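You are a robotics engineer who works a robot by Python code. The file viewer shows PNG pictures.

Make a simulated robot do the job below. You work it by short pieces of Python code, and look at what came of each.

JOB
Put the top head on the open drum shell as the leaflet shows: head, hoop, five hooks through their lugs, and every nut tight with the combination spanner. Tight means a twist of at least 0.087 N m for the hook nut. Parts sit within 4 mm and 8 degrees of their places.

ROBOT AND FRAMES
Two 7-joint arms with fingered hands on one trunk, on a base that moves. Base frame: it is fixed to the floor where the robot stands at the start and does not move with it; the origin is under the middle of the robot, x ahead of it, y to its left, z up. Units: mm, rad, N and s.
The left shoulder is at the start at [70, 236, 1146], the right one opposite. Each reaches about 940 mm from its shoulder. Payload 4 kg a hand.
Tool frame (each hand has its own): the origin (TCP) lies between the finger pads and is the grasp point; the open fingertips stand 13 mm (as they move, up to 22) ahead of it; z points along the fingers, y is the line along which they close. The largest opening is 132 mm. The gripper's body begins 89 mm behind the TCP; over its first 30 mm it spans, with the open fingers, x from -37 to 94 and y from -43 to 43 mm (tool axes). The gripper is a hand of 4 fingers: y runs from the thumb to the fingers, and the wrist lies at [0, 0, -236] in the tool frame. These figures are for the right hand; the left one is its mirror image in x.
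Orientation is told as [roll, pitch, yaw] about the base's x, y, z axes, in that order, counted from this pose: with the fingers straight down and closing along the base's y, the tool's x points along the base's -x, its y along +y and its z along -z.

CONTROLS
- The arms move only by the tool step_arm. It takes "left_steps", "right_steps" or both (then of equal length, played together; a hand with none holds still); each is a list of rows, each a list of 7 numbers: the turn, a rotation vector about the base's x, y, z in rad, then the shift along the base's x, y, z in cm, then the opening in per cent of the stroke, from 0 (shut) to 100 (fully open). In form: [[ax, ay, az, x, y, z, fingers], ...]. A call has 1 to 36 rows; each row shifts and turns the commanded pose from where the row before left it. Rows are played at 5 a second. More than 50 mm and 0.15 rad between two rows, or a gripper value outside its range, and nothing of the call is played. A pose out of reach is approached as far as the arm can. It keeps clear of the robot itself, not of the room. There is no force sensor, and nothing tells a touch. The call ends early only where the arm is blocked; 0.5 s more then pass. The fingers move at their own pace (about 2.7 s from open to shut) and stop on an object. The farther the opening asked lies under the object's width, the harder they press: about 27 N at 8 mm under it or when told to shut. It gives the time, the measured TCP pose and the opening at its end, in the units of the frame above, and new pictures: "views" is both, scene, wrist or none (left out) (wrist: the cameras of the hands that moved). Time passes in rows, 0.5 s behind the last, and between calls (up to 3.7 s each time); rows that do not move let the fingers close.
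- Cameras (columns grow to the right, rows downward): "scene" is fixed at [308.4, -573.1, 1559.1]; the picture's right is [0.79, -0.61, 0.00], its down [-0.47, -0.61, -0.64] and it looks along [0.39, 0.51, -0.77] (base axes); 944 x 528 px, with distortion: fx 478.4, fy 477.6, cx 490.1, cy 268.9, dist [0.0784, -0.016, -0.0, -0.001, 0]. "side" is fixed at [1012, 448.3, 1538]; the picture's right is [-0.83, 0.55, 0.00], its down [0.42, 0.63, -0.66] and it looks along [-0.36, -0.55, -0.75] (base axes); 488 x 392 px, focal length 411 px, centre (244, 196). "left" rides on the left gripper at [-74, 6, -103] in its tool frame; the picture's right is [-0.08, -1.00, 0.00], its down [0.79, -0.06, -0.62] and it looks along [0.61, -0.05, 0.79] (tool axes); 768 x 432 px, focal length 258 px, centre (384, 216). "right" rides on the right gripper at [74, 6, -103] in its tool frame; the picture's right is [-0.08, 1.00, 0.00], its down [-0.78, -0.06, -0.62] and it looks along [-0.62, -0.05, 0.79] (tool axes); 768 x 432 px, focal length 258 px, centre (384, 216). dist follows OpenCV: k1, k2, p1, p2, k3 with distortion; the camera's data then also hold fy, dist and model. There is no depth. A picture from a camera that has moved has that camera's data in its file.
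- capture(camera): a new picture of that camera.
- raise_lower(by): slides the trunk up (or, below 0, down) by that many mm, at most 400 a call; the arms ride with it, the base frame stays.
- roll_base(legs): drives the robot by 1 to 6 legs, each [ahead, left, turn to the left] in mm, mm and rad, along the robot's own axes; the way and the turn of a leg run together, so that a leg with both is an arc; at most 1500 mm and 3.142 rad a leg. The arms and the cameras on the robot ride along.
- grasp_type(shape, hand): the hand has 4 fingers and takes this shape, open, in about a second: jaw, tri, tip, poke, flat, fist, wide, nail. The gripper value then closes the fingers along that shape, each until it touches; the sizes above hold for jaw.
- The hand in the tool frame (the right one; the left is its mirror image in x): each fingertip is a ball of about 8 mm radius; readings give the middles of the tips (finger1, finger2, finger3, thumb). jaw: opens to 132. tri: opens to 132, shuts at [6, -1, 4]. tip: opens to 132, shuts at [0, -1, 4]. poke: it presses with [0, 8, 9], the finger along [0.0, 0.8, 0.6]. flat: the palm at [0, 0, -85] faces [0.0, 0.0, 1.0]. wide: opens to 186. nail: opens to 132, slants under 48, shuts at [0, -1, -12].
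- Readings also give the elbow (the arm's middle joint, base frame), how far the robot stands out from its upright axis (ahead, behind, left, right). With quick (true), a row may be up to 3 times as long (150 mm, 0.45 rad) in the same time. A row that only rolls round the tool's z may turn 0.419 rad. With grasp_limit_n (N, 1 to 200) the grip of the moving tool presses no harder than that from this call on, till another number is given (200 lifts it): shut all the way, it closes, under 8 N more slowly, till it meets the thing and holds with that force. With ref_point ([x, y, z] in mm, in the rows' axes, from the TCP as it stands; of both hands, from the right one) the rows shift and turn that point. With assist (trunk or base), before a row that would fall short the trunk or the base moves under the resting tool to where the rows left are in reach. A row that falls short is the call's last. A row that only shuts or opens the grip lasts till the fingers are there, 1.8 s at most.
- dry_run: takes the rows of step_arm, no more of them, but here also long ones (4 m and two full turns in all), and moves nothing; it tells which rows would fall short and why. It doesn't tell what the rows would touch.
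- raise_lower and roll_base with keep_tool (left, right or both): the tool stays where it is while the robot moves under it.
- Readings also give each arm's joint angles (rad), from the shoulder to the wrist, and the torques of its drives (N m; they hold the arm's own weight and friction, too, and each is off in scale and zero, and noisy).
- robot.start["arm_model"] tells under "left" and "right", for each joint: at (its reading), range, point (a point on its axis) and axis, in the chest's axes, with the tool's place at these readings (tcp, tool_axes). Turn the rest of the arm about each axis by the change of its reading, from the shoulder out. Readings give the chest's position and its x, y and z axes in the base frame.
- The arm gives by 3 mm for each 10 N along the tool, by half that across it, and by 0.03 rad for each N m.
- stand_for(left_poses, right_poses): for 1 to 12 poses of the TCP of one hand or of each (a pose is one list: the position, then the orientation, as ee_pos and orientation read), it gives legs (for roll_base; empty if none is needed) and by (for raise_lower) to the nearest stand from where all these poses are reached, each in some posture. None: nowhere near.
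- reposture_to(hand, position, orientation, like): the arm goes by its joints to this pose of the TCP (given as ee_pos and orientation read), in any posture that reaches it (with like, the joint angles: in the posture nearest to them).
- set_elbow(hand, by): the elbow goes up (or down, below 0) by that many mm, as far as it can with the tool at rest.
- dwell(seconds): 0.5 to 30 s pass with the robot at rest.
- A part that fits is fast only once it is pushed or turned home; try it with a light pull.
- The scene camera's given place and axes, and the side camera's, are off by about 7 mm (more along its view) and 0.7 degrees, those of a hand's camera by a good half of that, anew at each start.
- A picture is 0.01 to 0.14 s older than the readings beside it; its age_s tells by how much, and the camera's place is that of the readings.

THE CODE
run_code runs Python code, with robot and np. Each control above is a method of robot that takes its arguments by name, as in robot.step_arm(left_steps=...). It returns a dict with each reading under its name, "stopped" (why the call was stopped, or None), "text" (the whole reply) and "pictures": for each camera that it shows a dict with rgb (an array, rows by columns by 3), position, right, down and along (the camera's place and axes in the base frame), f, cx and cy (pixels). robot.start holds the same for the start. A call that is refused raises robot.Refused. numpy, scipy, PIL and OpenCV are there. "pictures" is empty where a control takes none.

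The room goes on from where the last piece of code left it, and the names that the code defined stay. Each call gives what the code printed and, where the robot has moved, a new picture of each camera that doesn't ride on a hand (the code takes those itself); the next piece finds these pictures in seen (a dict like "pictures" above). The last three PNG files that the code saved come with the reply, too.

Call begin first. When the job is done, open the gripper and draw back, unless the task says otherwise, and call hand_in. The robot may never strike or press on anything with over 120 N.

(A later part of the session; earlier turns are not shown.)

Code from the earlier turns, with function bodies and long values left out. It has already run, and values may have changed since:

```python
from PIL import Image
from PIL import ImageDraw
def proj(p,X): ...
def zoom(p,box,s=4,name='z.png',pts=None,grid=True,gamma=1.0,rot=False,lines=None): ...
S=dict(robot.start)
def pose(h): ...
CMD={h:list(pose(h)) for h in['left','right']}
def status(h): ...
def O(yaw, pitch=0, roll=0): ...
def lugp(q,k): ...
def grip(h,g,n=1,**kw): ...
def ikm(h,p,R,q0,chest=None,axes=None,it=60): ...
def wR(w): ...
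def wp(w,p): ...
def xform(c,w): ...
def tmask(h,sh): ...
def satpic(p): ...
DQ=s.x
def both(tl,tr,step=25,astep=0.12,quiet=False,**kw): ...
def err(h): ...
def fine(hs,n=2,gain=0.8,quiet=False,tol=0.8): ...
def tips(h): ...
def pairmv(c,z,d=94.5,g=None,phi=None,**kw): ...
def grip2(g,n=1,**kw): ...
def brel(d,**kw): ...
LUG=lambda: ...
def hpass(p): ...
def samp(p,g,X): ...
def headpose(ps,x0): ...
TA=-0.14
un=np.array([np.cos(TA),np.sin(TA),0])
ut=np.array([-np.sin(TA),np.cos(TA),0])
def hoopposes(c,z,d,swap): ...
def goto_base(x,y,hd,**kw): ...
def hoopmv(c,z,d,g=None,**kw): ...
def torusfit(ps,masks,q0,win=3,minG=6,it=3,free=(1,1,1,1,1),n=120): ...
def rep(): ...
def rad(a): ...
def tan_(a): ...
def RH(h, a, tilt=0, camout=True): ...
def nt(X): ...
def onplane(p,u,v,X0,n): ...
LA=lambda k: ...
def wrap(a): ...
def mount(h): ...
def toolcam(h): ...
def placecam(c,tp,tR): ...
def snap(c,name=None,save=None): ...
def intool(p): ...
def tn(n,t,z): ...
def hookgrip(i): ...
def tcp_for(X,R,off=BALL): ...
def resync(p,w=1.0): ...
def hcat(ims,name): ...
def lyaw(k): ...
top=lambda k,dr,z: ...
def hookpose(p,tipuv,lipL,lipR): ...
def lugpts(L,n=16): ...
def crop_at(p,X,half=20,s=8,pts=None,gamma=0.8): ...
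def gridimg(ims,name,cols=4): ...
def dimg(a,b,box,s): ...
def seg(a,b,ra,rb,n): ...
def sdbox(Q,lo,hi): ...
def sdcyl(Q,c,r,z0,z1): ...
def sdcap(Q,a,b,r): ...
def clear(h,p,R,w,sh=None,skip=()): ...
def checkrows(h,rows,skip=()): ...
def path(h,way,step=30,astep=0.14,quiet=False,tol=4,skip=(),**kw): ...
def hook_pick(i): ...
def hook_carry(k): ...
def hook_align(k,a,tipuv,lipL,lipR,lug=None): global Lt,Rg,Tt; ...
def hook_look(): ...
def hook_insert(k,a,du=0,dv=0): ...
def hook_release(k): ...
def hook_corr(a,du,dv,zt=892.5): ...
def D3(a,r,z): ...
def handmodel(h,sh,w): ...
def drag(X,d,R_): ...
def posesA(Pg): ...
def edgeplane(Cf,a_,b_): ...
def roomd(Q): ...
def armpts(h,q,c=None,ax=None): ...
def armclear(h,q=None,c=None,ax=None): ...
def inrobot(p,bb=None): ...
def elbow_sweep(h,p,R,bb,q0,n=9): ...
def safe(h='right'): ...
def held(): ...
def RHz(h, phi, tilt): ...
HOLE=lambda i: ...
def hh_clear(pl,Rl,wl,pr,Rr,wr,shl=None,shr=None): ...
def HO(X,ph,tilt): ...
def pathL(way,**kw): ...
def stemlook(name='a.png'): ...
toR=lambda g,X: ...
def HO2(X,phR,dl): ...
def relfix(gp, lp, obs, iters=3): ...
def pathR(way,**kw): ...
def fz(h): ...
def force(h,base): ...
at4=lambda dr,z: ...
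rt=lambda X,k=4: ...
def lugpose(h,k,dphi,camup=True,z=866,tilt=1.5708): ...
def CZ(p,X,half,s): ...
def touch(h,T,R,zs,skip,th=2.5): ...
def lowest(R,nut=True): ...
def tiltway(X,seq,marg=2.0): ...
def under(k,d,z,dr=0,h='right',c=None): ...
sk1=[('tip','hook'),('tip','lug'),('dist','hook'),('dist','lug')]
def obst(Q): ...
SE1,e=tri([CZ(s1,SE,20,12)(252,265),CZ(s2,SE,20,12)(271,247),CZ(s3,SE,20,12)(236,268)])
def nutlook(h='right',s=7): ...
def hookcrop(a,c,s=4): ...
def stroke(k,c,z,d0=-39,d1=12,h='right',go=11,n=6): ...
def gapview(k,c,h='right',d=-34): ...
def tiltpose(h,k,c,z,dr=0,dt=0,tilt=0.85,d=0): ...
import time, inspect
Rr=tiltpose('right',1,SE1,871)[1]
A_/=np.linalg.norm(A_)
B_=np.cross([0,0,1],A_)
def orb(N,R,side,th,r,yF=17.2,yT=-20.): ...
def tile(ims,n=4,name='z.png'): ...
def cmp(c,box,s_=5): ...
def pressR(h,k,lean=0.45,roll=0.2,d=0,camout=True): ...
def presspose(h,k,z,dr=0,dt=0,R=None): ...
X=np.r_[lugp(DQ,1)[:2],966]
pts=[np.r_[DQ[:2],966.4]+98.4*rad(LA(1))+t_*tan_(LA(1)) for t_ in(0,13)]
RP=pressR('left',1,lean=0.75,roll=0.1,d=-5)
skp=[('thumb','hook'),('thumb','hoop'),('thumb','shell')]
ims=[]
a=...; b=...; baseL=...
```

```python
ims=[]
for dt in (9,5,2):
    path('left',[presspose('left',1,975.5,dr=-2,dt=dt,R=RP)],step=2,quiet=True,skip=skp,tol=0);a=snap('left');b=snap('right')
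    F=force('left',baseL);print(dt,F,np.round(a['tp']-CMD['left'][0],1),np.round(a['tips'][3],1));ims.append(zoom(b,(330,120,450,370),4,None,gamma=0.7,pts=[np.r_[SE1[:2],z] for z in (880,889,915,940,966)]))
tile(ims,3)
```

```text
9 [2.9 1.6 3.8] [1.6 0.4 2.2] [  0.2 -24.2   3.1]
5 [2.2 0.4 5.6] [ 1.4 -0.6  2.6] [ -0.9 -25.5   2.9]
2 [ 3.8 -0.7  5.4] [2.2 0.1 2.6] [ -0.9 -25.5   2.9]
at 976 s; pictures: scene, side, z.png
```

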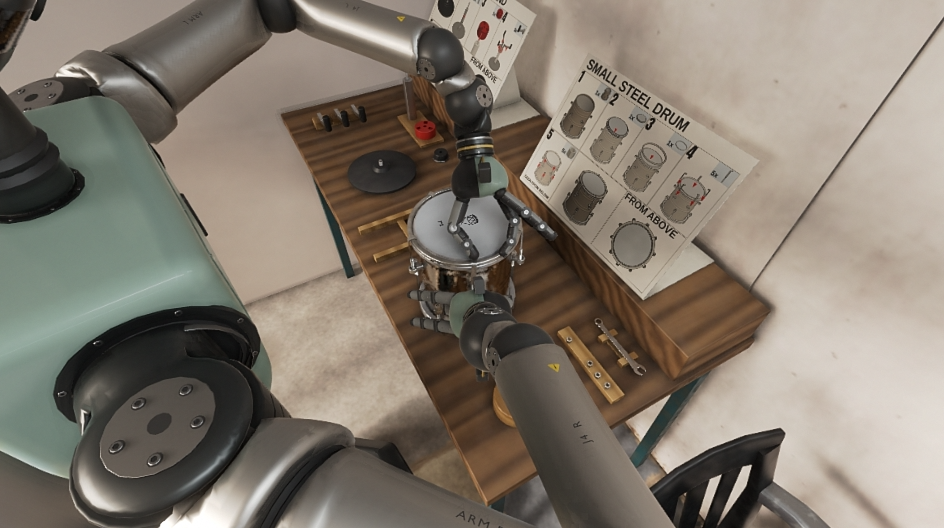

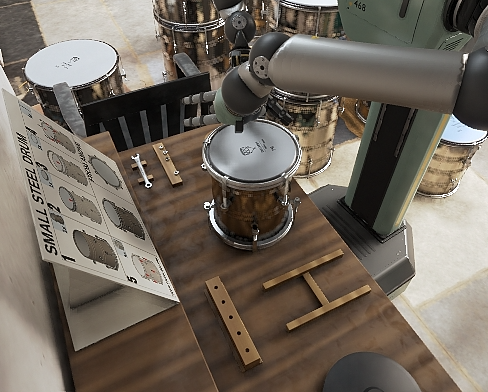

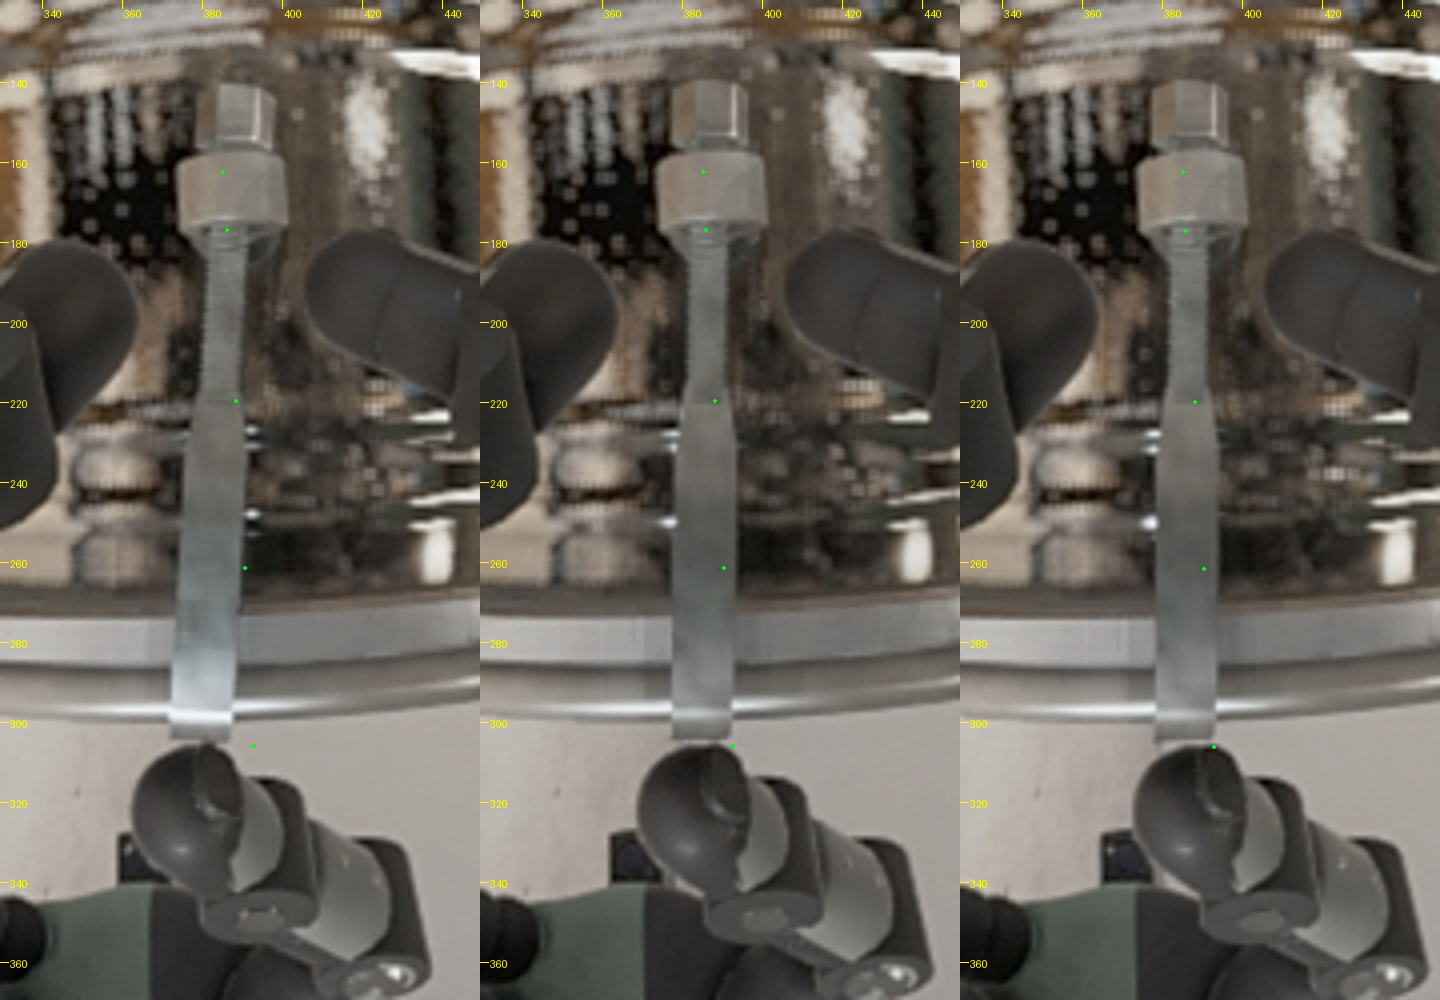

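```python
ims=[]
path('left',[presspose('left',1,981,dr=-2,dt=2,R=RP),presspose('left',1,981,dr=-2,dt=11,R=RP),presspose('left',1,976.6,dr=-2,dt=11,R=RP)],step=4,quiet=True,skip=skp,tol=0)
def hk(b,c=None,zs=(880,889,915,940,966)):
    c=SE1 if c is None else c
    return zoom(b,(330,120,450,370),4,None,gamma=0.7,pts=[np.r_[c[:2],z] for z in zs])
for dt in (9,6,3):
    path('left',[presspose('left',1,976.6,dr=-2,dt=dt,R=RP)],step=2,quiet=True,skip=skp,tol=0);a=snap('left');b=snap('right')
    F=force('left',baseL);print(dt,F,np.round(a['tp']-CMD['left'][0],1),np.round(a['tips'][3],1));ims.append(hk(b))
tile(ims,3)
```

```text
9 [1.5 1.6 3.8] [ 0.6 -0.5  1.3] [  0.2 -23.8   3. ]
6 [ 3.6 -1.7  3. ] [ 0.7 -0.7  1.5] [ -0.1 -25.6   3.8]
3 [ 2.6 -0.   2.4] [ 2.1 -1.5  1.1] [  0.3 -26.    2.9]
at 980 s; pictures: scene, side, z.png
```

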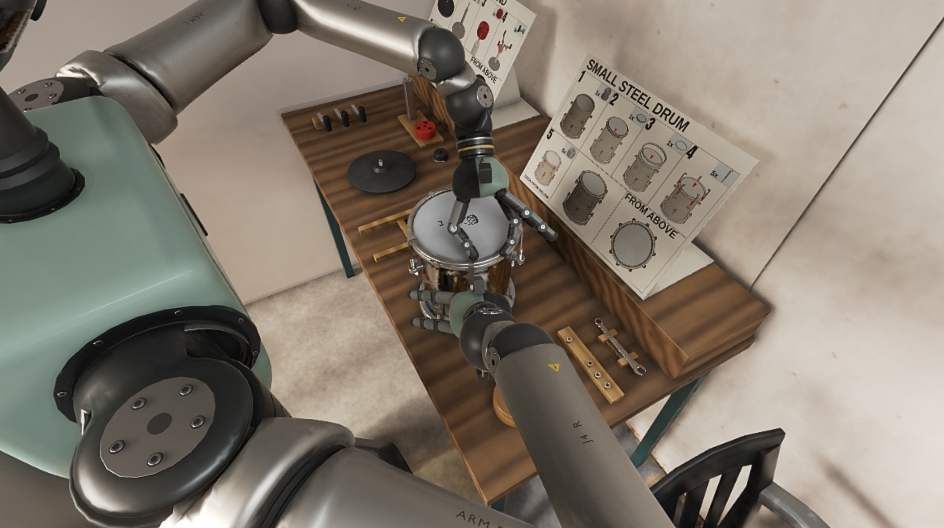

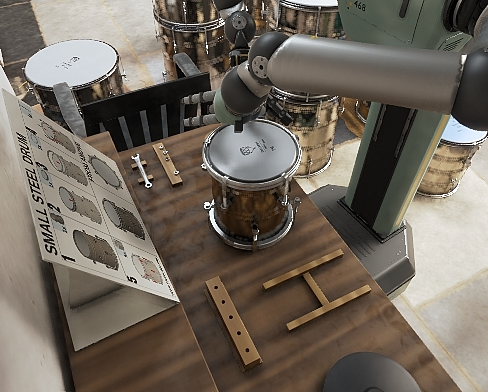

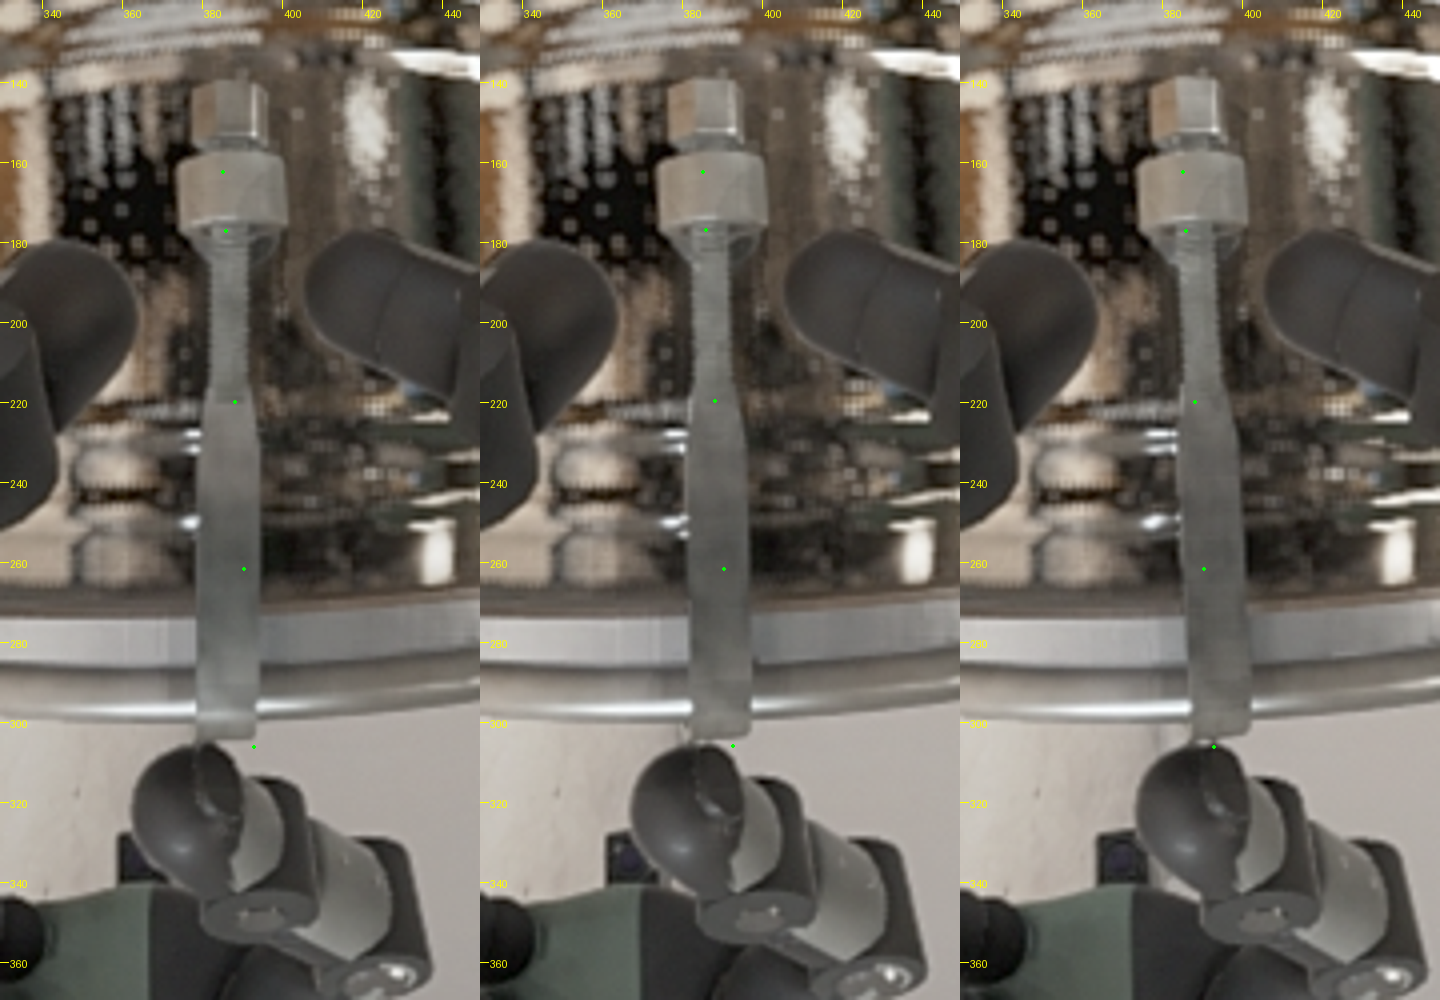

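```python
path('left',[presspose('left',1,981,dr=-2,dt=3,R=RP),presspose('left',1,981,dr=-2,dt=-0.5,R=RP),presspose('left',1,975,dr=-2,dt=-0.5,R=RP)],step=3,quiet=True,skip=skp,tol=0)
print(force('left',baseL))
path('right',[tiltpose('right',1,SE1,873,20),tiltpose('right',1,SE1,872,0)],step=10,quiet=True,skip=sk1,tol=0);robot.dwell(seconds=0.5)
b=snap('right');print(status('right'),np.round(b['tp']-CMD['right'][0],1))
hcat([zoom(b,(340,150,430,240),9,None,gamma=0.7),zoom(b,(330,150,450,420),3,None,gamma=0.7)],'z.png')
```

```text
[0.1 3.2 5.8]
right p=[ 603.6 -155.3  877. ] o=[-0.001 -0.849  1.063] w=20.1 err=[0.5 1.8 2.1] aerr=[-0.001 -0.     0.001] q=[ 1.52  0.98 -2.01  2.31 -0.32 -0.38 -0.12] [0.7 2.1 1.6]
at 984 s; pictures: scene, side, z.png
```

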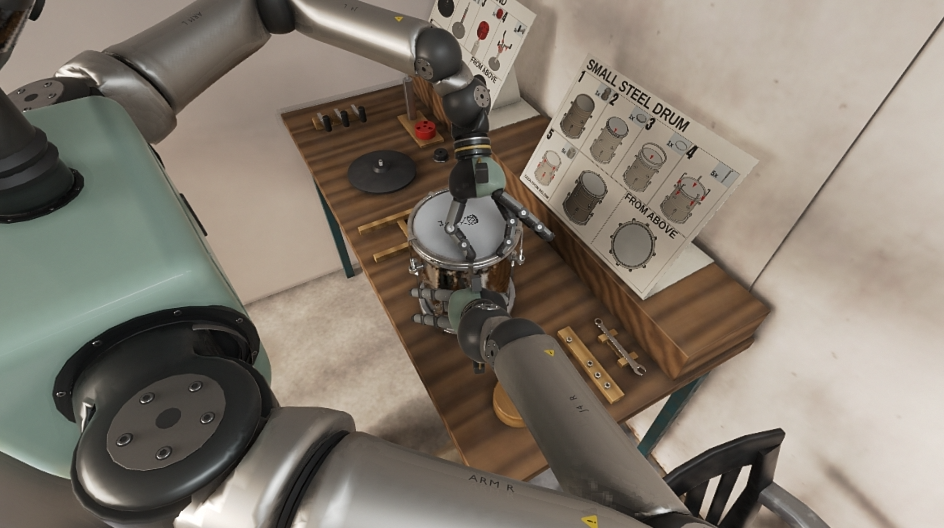

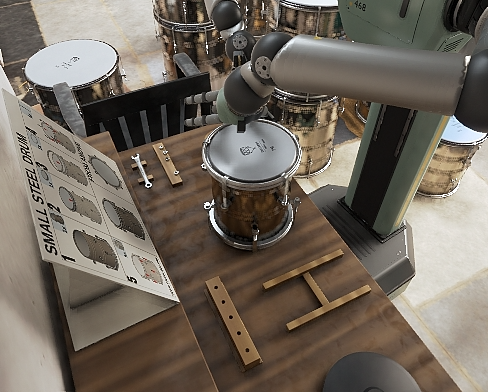

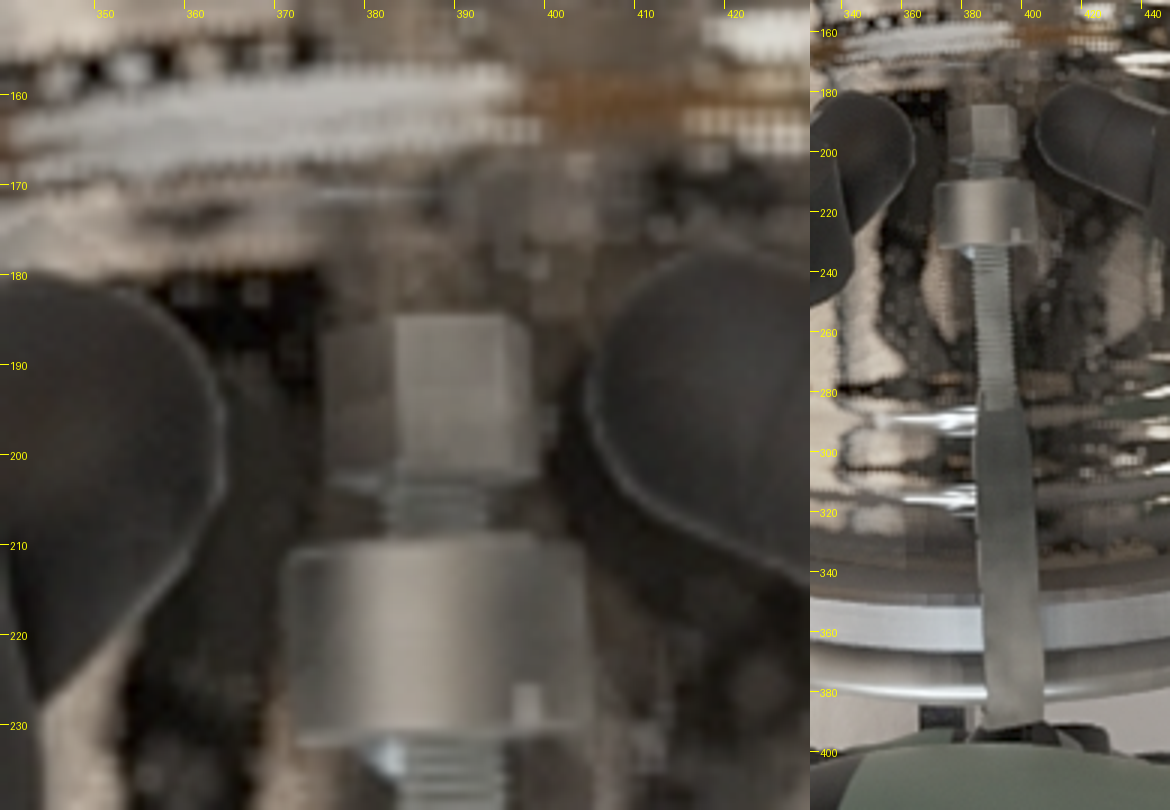

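```python
print(proj(b,[b['tp']+b['tR']@np.array(x) for x in ([0,17.2,4.5],[0,-20,3.4])]))
N1=np.r_[SE1[:2],869]+1.2*A_
ims=[];base=fz('right')[1]
for sd,th,r in [('F',-35,14),('F',-35,10.5),('F',-22,10.5),('F',-9,10.5),('F',4,10.5),('F',17,10.5),('F',30,10.5),('T',-30,15.5),('T',-30,12.8),('T',-20,12.8),('T',-10,12.8),('T',0,12.8)]:
    path('right',[orb(N1,Rr,sd,th,r)],step=10,quiet=True,skip=sk1,tol=-2);b=snap('right');print(sd,th,r,force('right',base),np.round(b['tips'][[1,3]],1).tolist())
    ims.append(crop_at(b,N1+[0,0,6],28,6,gamma=0.7))
tile(ims)
```

```text
[[419.688 193.338]
 [344.584 199.06 ]]
F -35 14 [-5.7 -5.7  2.2] [[0.2, 17.9, 4.7], [0.8, -20.0, 3.1]]
F -35 10.5 [-4.3 -2.4  0.9] [[-0.3, 19.5, 4.8], [0.8, -20.0, 3.1]]
F -22 10.5 [-0.6 -0.1  0.2] [[-0.1, 18.8, 6.2], [0.8, -20.0, 3.1]]
F -9 10.5 [-1.4 -1.9  1. ] [[-0.1, 18.8, 6.2], [0.8, -20.0, 3.1]]
F 4 10.5 [-0.3 -0.2  0.6] [[-0.1, 18.8, 6.2], [0.8, -20.0, 3.1]]
F 17 10.5 [-1.1 -1.6  1.7] [[-0.1, 18.8, 6.2], [0.8, -20.0, 3.1]]
F 30 10.5 [-0.1  1.1 -0.3] [[0.3, 19.1, 5.7], [0.8, -20.0, 3.1]]
T -30 15.5 [ 0.3 -0.4  0.6] [[-0.8, 18.0, 4.5], [0.8, -20.0, 3.1]]
T -30 12.8 [ 1.5 -1.3 -0.6] [[-0.8, 18.0, 4.5], [-0.8, -20.8, 3.4]]
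T -20 12.8 [ 0.7 -3.3  0.6] [[-0.8, 18.0, 4.5], [-0.1, -20.0, 4.2]]
T -10 12.8 [ 0.3 -2.7  1. ] [[-0.8, 18.0, 4.5], [-0.1, -20.0, 4.2]]
T 0 12.8 [ 1.  -1.2  0.8] [[-0.8, 18.0, 4.5], [0.3, -19.1, 3.1]]
at 992 s; pictures: scene, side, z.png
```

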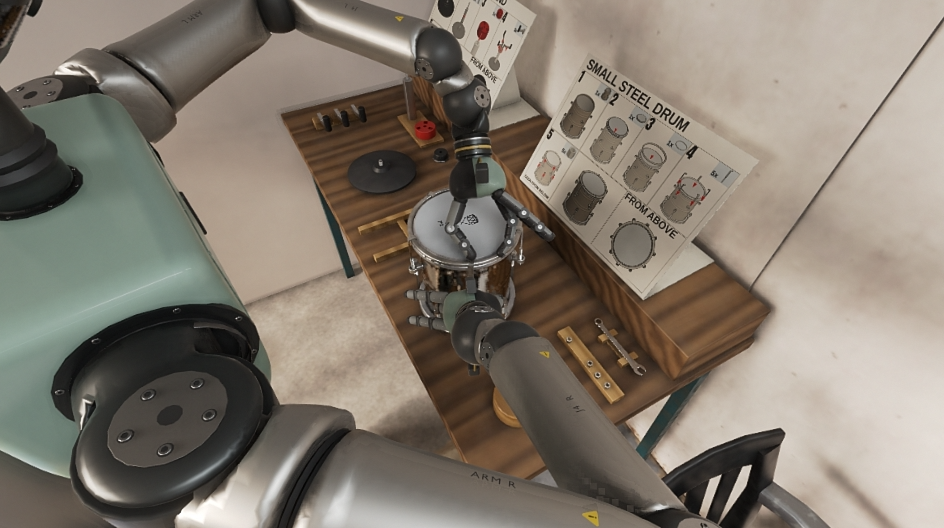

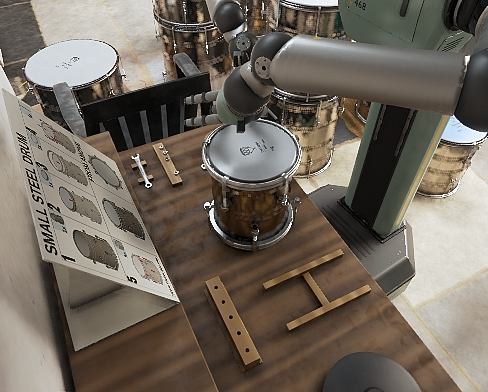

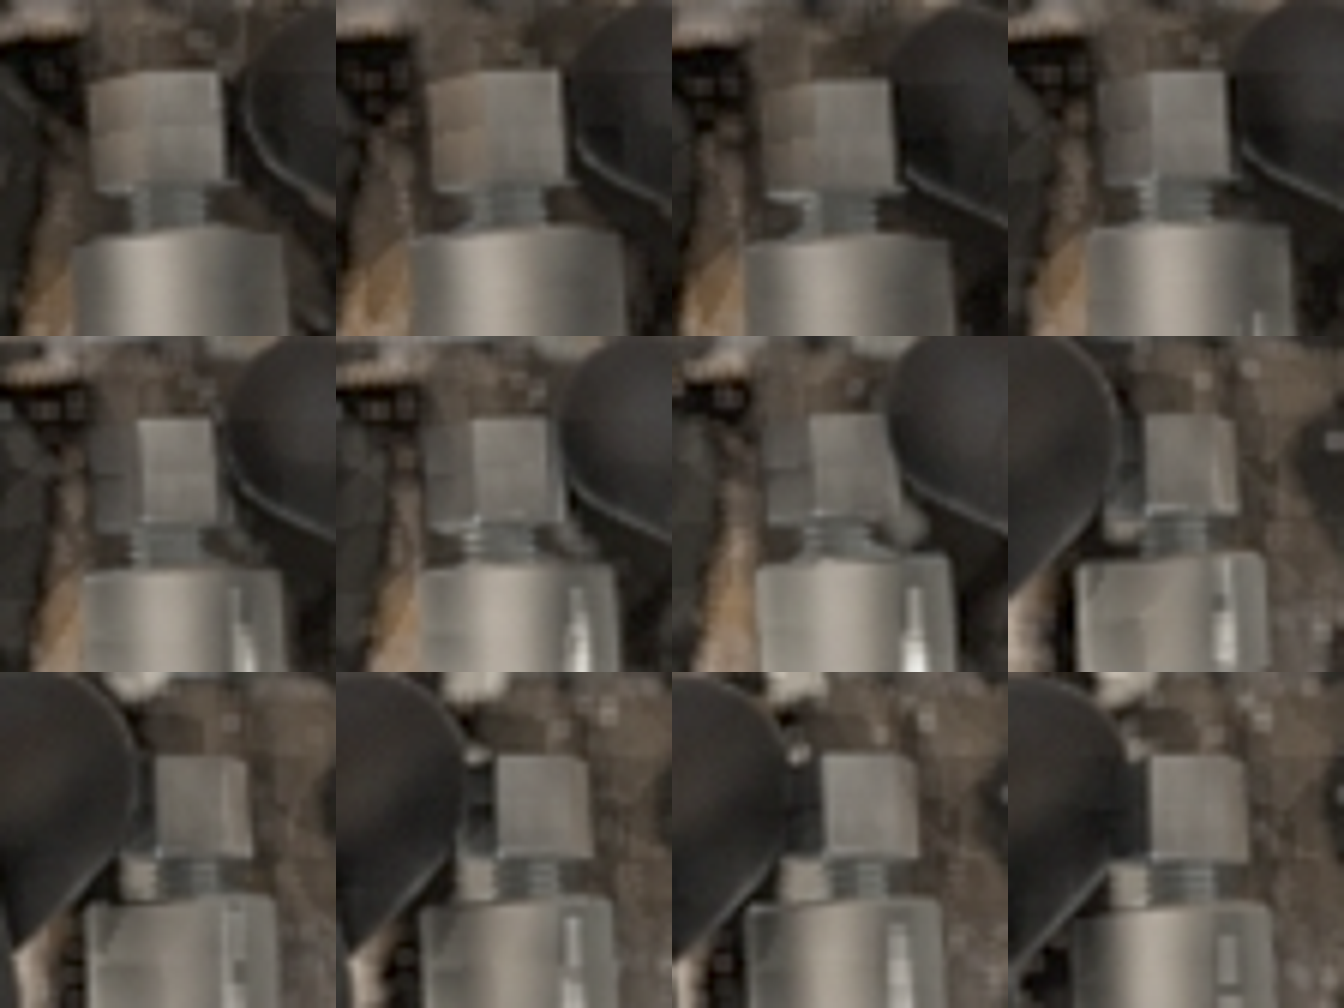

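```python
ims=[]
for sd,th,r in [('T',10,11),('T',22,10),('T',34,10),('F',-40,13),('F',-40,8),('F',-25,7.5),('F',-10,7.5),('F',5,7.5),('F',20,7.5),('F',35,7.5),('F',50,8),('F',50,14)]:
    path('right',[orb(N1,Rr,sd,th,r)],step=10,quiet=True,skip=sk1,tol=-2);b=snap('right');F=force('right',base);print(sd,th,r,F,np.round(b['tips'][[1,3]],1).tolist())
    ims.append(crop_at(b,N1+[0,0,6],28,6,gamma=0.7))
    if np.linalg.norm(F)>10:break
tile(ims)
```

```text
T 10 11 [ 1.  -2.2  2.2] [[-0.8, 18.0, 4.5], [0.1, -20.3, 4.1]]
T 22 10 [ 2.2 -3.1  1.4] [[-0.8, 18.0, 4.5], [0.1, -20.3, 4.1]]
T 34 10 [ 2.4 -2.7  0.4] [[-0.8, 18.0, 4.5], [0.1, -20.3, 4.1]]
F -40 13 [-3.4 -2.1  0.4] [[0.4, 18.7, 4.5], [0.4, -18.1, 2.7]]
F -40 8 [-0.5  0.7  0.6] [[-0.3, 18.1, 5.7], [0.3, -18.4, 3.2]]
F -25 7.5 [-1.6 -1.4  1.7] [[0.5, 19.0, 4.5], [0.3, -18.4, 3.2]]
F -10 7.5 [-1.7 -0.2  1. ] [[-0.3, 18.8, 6.1], [0.3, -18.4, 3.2]]
F 5 7.5 [-2.   0.1  1. ] [[-0.3, 19.5, 5.5], [0.3, -18.4, 3.2]]
F 20 7.5 [-1.7  1.3  1. ] [[-0.3, 19.5, 5.5], [0.3, -18.4, 3.2]]
F 35 7.5 [-2.3  2.6 -0.4] [[-0.1, 19.8, 4.5], [0.3, -18.4, 3.2]]
F 50 8 [-3.6  1.2  0.7] [[-0.1, 19.9, 6.0], [0.3, -18.4, 3.2]]
F 50 14 [-3.1 -1.4  2.5] [[0.0, 14.3, 3.8], [0.3, -18.4, 3.2]]
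at 1000 s; pictures: scene, side, z.png
```

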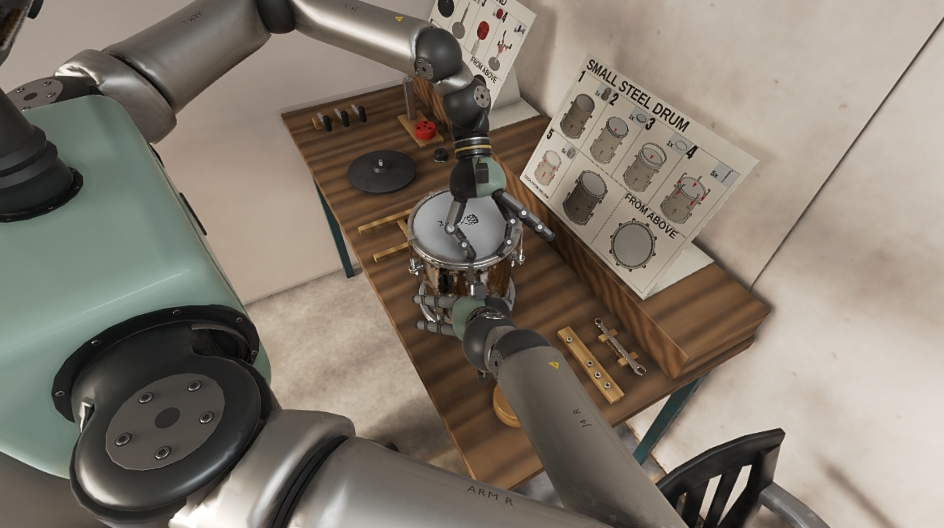

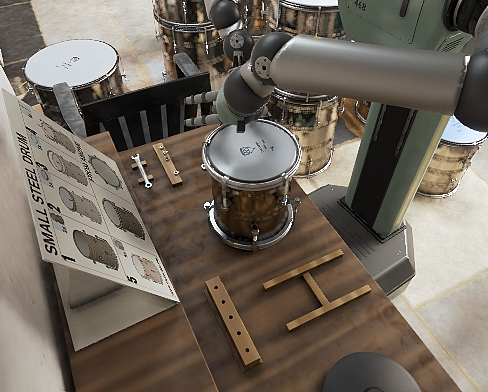

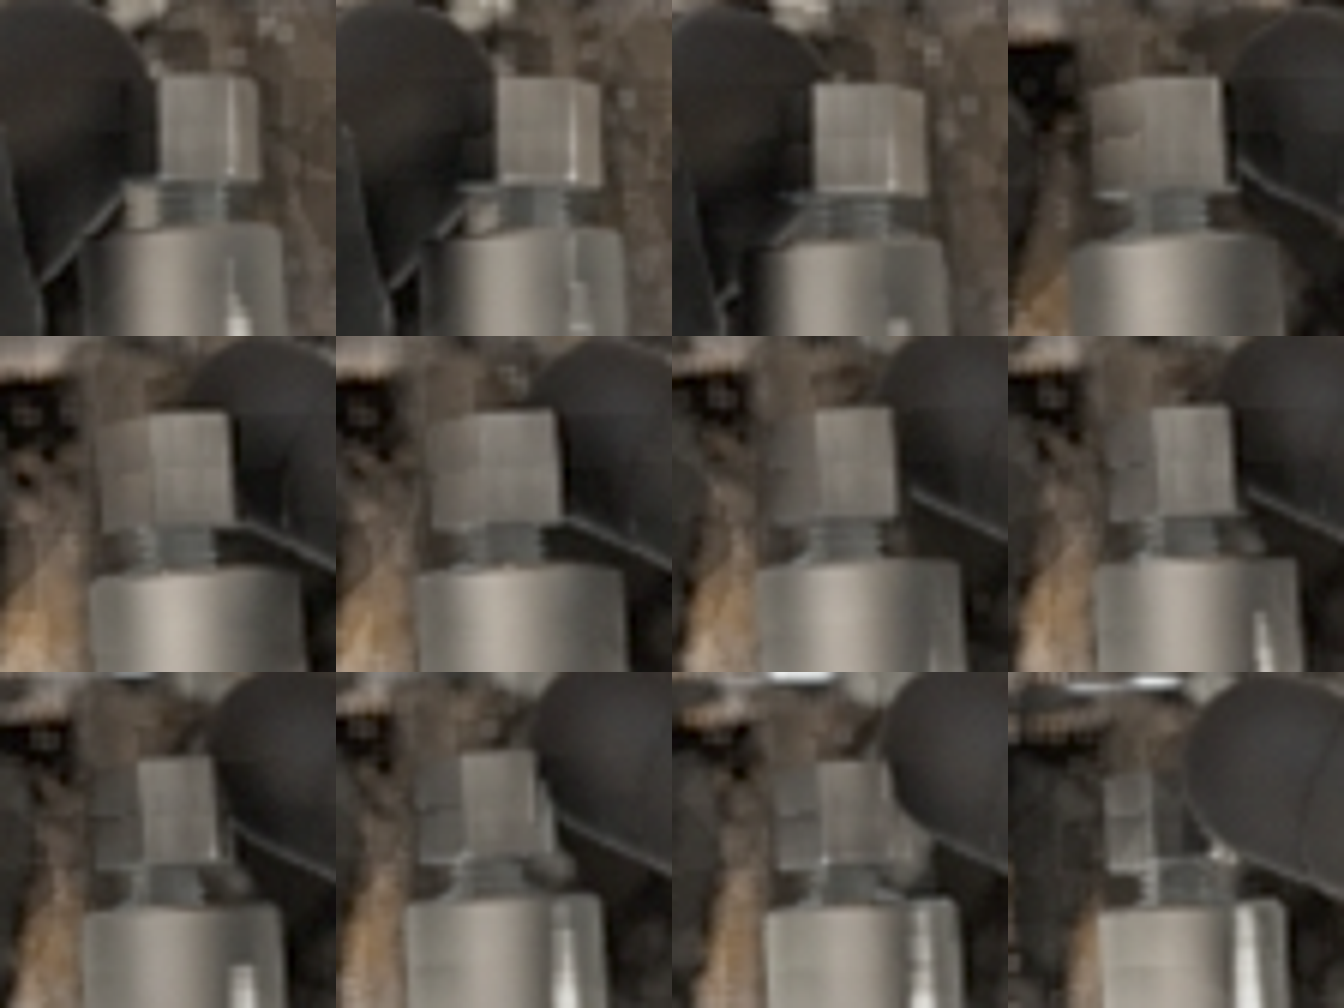

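```python
grip('right',18,2)
p0=N1-Rr@np.array([0,0,4.4])
path('right',[(p0+10*B_,Rr),(p0,Rr)],step=5,quiet=True,skip=sk1,tol=-2);b=snap('right');print(status('right'),b['tips'])
hcat([zoom(b,(340,150,430,240),9,None,gamma=0.7),zoom(b,(330,150,450,420),3,None,gamma=0.7)],'z.png')
for d in range(-60,61,15):
    p,R=tiltpose('right',1,SE1,869,d=d);q,m,j=ikm('right',p,R,S['right_joint angles']);print(d,np.round(q,2),round(m,2),j,clear('right',p,R,10,skip=sk1),clear('right',p,R,18,skip=sk1),hh_clear(*pose('left'),32,p,R,12))
```

```text
right p=[ 600.4 -156.   870.4] o=[ 0.001 -0.848  1.065] w=25.0 err=[-1.6  0.5 -1.5] aerr=[-0.001  0.002  0.005] q=[ 1.51  0.98 -2.02  2.31 -0.3  -0.39 -0.14] [[ 22.7 101.3 -10.5]
 [ -0.1  18.8   5. ]
 [-22.9 101.4 -11.1]
 [ -0.4 -22.6   3.1]]
-60 [ 0.64  0.53 -1.3   2.34 -0.34 -1.78  0.09] 0.17 4 (-57.3, 'sparetip', 'shell') (-47.1, 'sparetip', 'shell') (42.7, 'thumbdist', 'palm')
-45 [ 0.39  0.58 -0.93  2.4  -0.74 -1.49  0.03] 0.11 4 (-36.8, 'sparetip', 'shell') (-21.3, 'sparetip', 'shell') (48.3, 'thumbdist', 'spare')
-30 [ 1.43  0.76 -1.96  2.42 -0.5  -1.07  0.49] 0.09 4 (-15.6, 'sparetip', 'shell') (0.7, 'fintip', 'shell') (49.5, 'thumbtip', 'palm')
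-15 [ 1.46  0.92 -2.01  2.39 -0.28 -0.73  0.05] 0.13 4 (4.8, 'sparetip', 'shell') (5.0, 'fintip', 'shell') (50.1, 'thumbtip', 'palm')
0 [ 1.5   0.98 -2.01  2.3  -0.3  -0.38 -0.14] 0.21 4 (7.5, 'thumbtip', 'shell') (8.1, 'thumbtip', 'shell') (50.3, 'thumbtip', 'palm')
15 [ 1.56  0.97 -2.02  2.18 -0.36 -0.05 -0.3 ] 0.33 4 (3.8, 'thumbtip', 'shell') (3.4, 'thumbtip', 'shell') (44.1, 'fintip', 'palm')
30 [ 1.6   0.9  -2.02  2.03 -0.42  0.24 -0.46] 0.48 4 (0.3, 'thumbtip', 'shell') (-1.2, 'thumbtip', 'shell') (32.5, 'fintip', 'palm')
45 [ 1.64  0.79 -2.04  1.87 -0.51  0.51 -0.65] 0.52 3 (-3.5, 'thumbdist', 'shell') (-5.5, 'thumbdist', 'shell') (21.5, 'fintip', 'palm')
60 [ 1.67  0.64 -2.08  1.69 -0.61  0.74 -0.86] 0.49 3 (-11.8, 'thumbdist', 'shell') (-13.9, 'thumbdist', 'shell') (13.0, 'fintip', 'palm')
at 1002 s; pictures: scene, side, z.png
```

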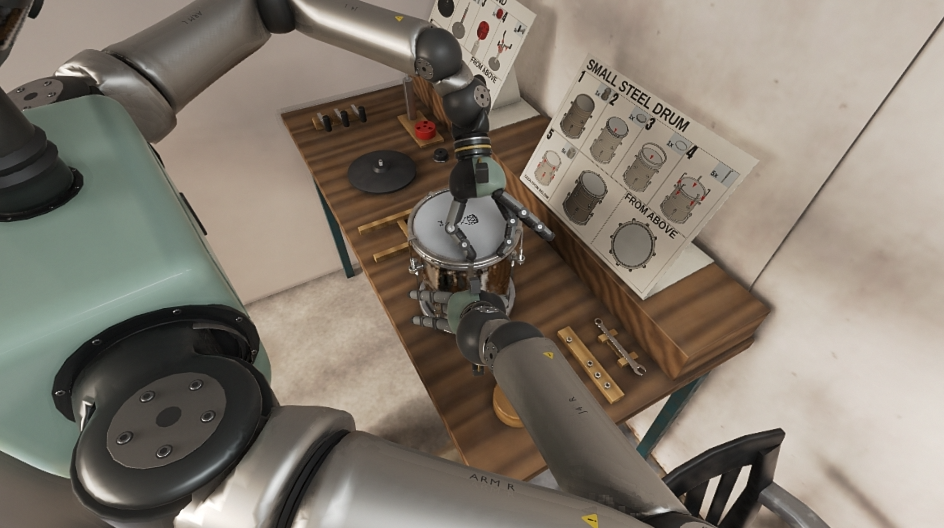

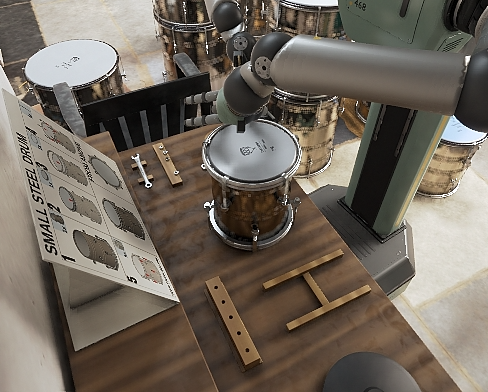

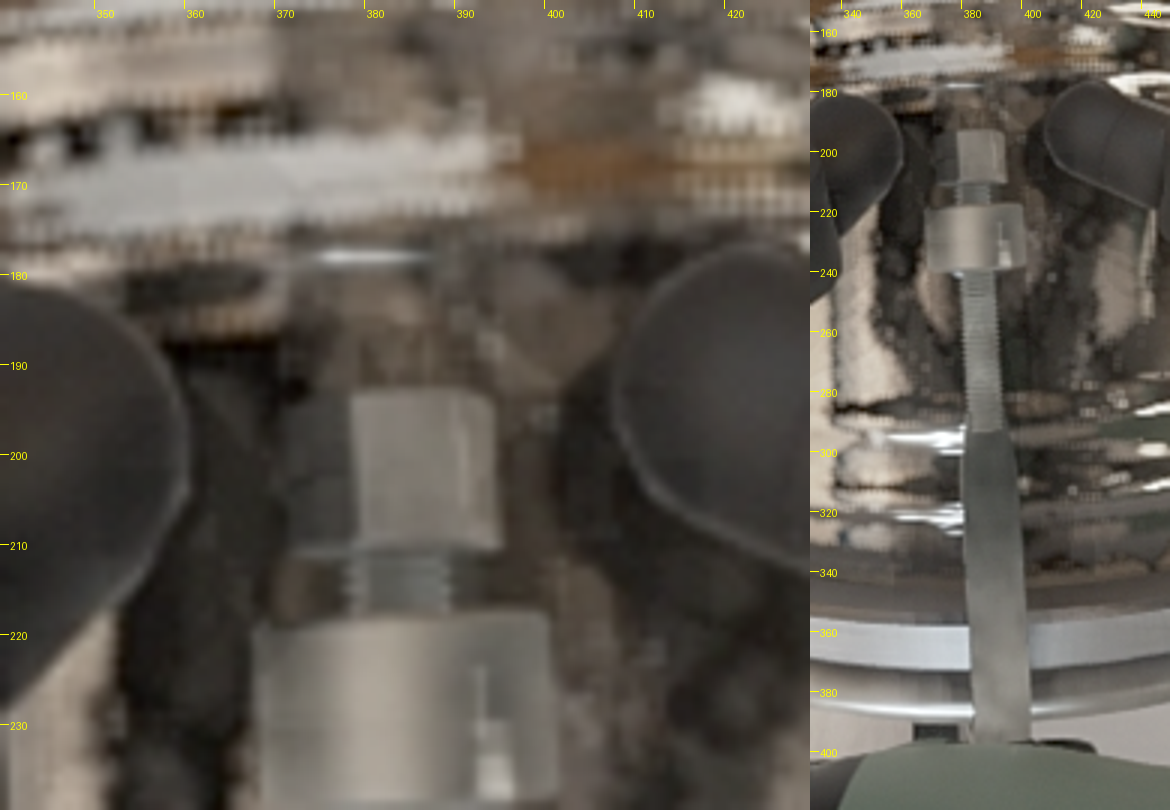

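```python
path('right',[tiltpose('right',1,SE1,872,40)],step=15,quiet=True,skip=sk1,tol=0)
SPc=tn(852,-228,755) if False else np.r_[852*un[:2]-228*ut[:2],755]
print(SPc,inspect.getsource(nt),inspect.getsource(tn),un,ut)
for nm,R_,off in[('a',O(TA+np.radians(90)),[-60,0,110]),('b',O(TA+np.radians(120)),[-60,0,80]),('c',O(TA+np.radians(60)),[-60,0,80])]:
    p=SPc+off[0]*un+off[1]*ut+[0,0,off[2]];q,m,j=ikm('right',p,R_,S['right_joint angles']);print(nm,np.round(q,2),round(m,2),j,clear('right',p,R_,25))
```

```text
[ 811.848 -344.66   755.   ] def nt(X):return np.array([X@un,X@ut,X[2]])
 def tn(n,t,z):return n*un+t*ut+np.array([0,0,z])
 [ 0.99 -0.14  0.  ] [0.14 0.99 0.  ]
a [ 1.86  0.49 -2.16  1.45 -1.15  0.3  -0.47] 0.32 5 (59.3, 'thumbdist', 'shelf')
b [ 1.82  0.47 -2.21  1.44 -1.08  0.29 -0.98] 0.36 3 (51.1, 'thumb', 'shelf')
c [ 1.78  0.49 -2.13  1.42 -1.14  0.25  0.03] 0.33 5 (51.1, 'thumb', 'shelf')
at 1003 s; pictures: scene, side
```

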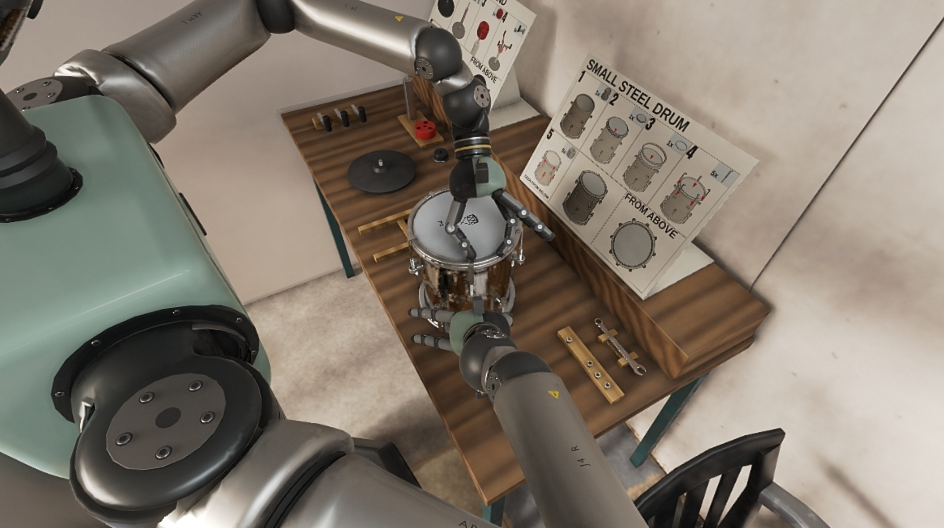

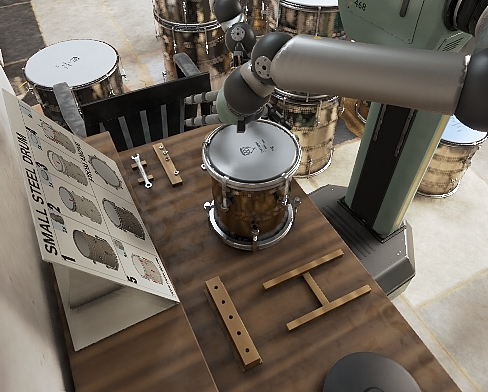

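```python
RV=RH('right',TA,-0.4,True)
way=[tiltpose('right',1,SE1,890,90,0,0.5),(tn(720,-230,880),O(TA+np.radians(110))),(tn(790,-228,850),RV,60)]
pathR(way,step=35)
SV=[]
for t_ in(-228,-285,-175):
    path('right',[(tn(815,t_,790),RV)],step=25,quiet=True);robot.dwell(seconds=0.5);SV.append(snap('right'))
Image.fromarray(SV[0]['rgb']).save('r.png')
hcat([crop_at(SV[1],tn(850,-285,755),40,9,gamma=0.8),crop_at(SV[2],tn(853,-172,755),40,9,gamma=0.8)],'z.png')
```

```text
hand-hand (43.4, 'sparetip', 'box')
right p=[ 750.1 -335.4  848.1] o=[0.005 0.401 3.004] w=76.8 err=[-0.4  0.6 -1.9] aerr=[-0.005 -0.     0.   ] q=[ 1.87  0.63 -2.18  1.87 -1.   -0.28 -1.82]
at 1013 s; pictures: scene, side, r.png, z.png
```

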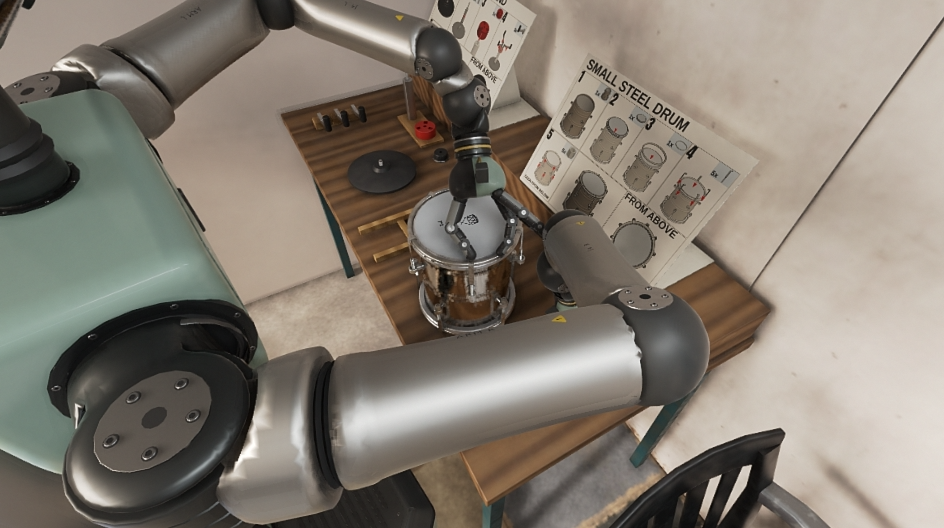

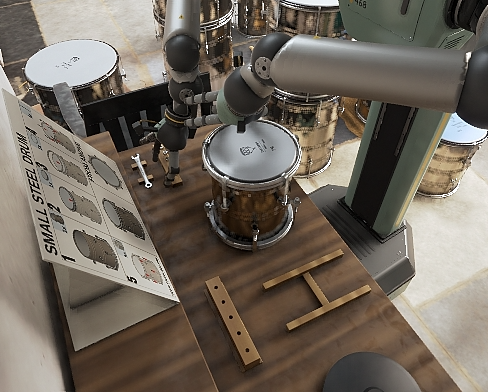

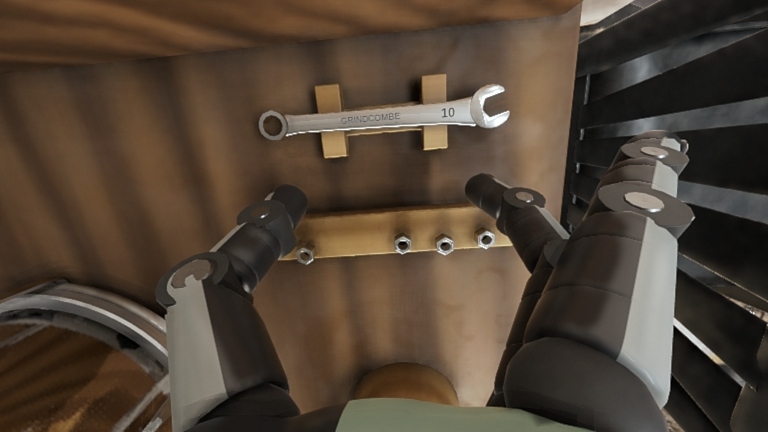

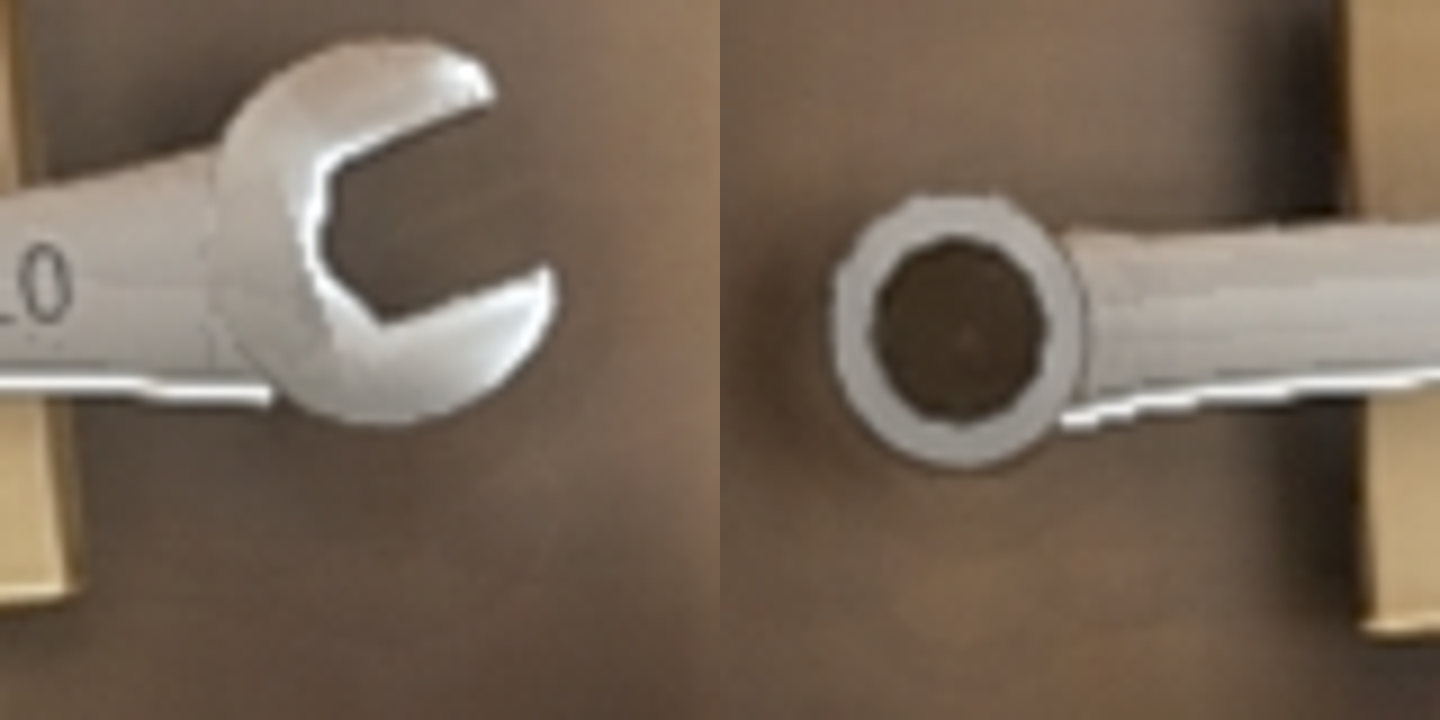

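```python
import cv2
def ortho(p,c,ex,ey,hw,hh,s=8,gamma=0.8,grid=10):
    xs=(np.arange(int(2*hw*s))+.5)/s-hw;ys=hh-(np.arange(int(2*hh*s))+.5)/s
    XX,YY=np.meshgrid(xs,ys);P=c+XX[...,None]*ex+YY[...,None]*ey;uv=proj(p,P.reshape(-1,3)).reshape(*XX.shape,2).astype(np.float32)
    a=cv2.remap((255*(p['rgb']/255.)**gamma).astype(np.uint8),uv[...,0],uv[...,1],cv2.INTER_CUBIC);im=Image.fromarray(a);d=ImageDraw.Draw(im)
    if grid:
        for x in np.arange(-(hw//grid)*grid,hw,grid):
            for y in np.arange(-(hh//grid)*grid,hh,grid):
                U,V=(x+hw)*s,(hh-y)*s;d.ellipse([U-1,V-1,U+1,V+1],fill=(0,255,0) if (x or y) else (255,0,0))
            d.text(((x+hw)*s+2,2),str(int(x)),fill=(255,255,0))
        for y in np.arange(-(hh//grid)*grid,hh,grid):d.text((2,(hh-y)*s-5),str(int(y)),fill=(255,255,0))
    return im
tile([ortho(p,tn(850,-230,755),-ut,un,85,25,8) for p in SV],1,'z.png')
R_=RH('right',TA+np.pi,0.6,True)
for p in (tn(805,-228,790),):
    q,m,j=ikm('right',p,R_,S['right_joint angles']);print(np.round(q,2),round(m,2),j,clear('right',p,R_,77))
```

```text
[ 1.14  0.79 -1.47  1.8  -1.04 -0.85  0.89] 0.42 5 (23.7, 'thumbtip', 'nut4')
at 1013 s; pictures: z.png
```

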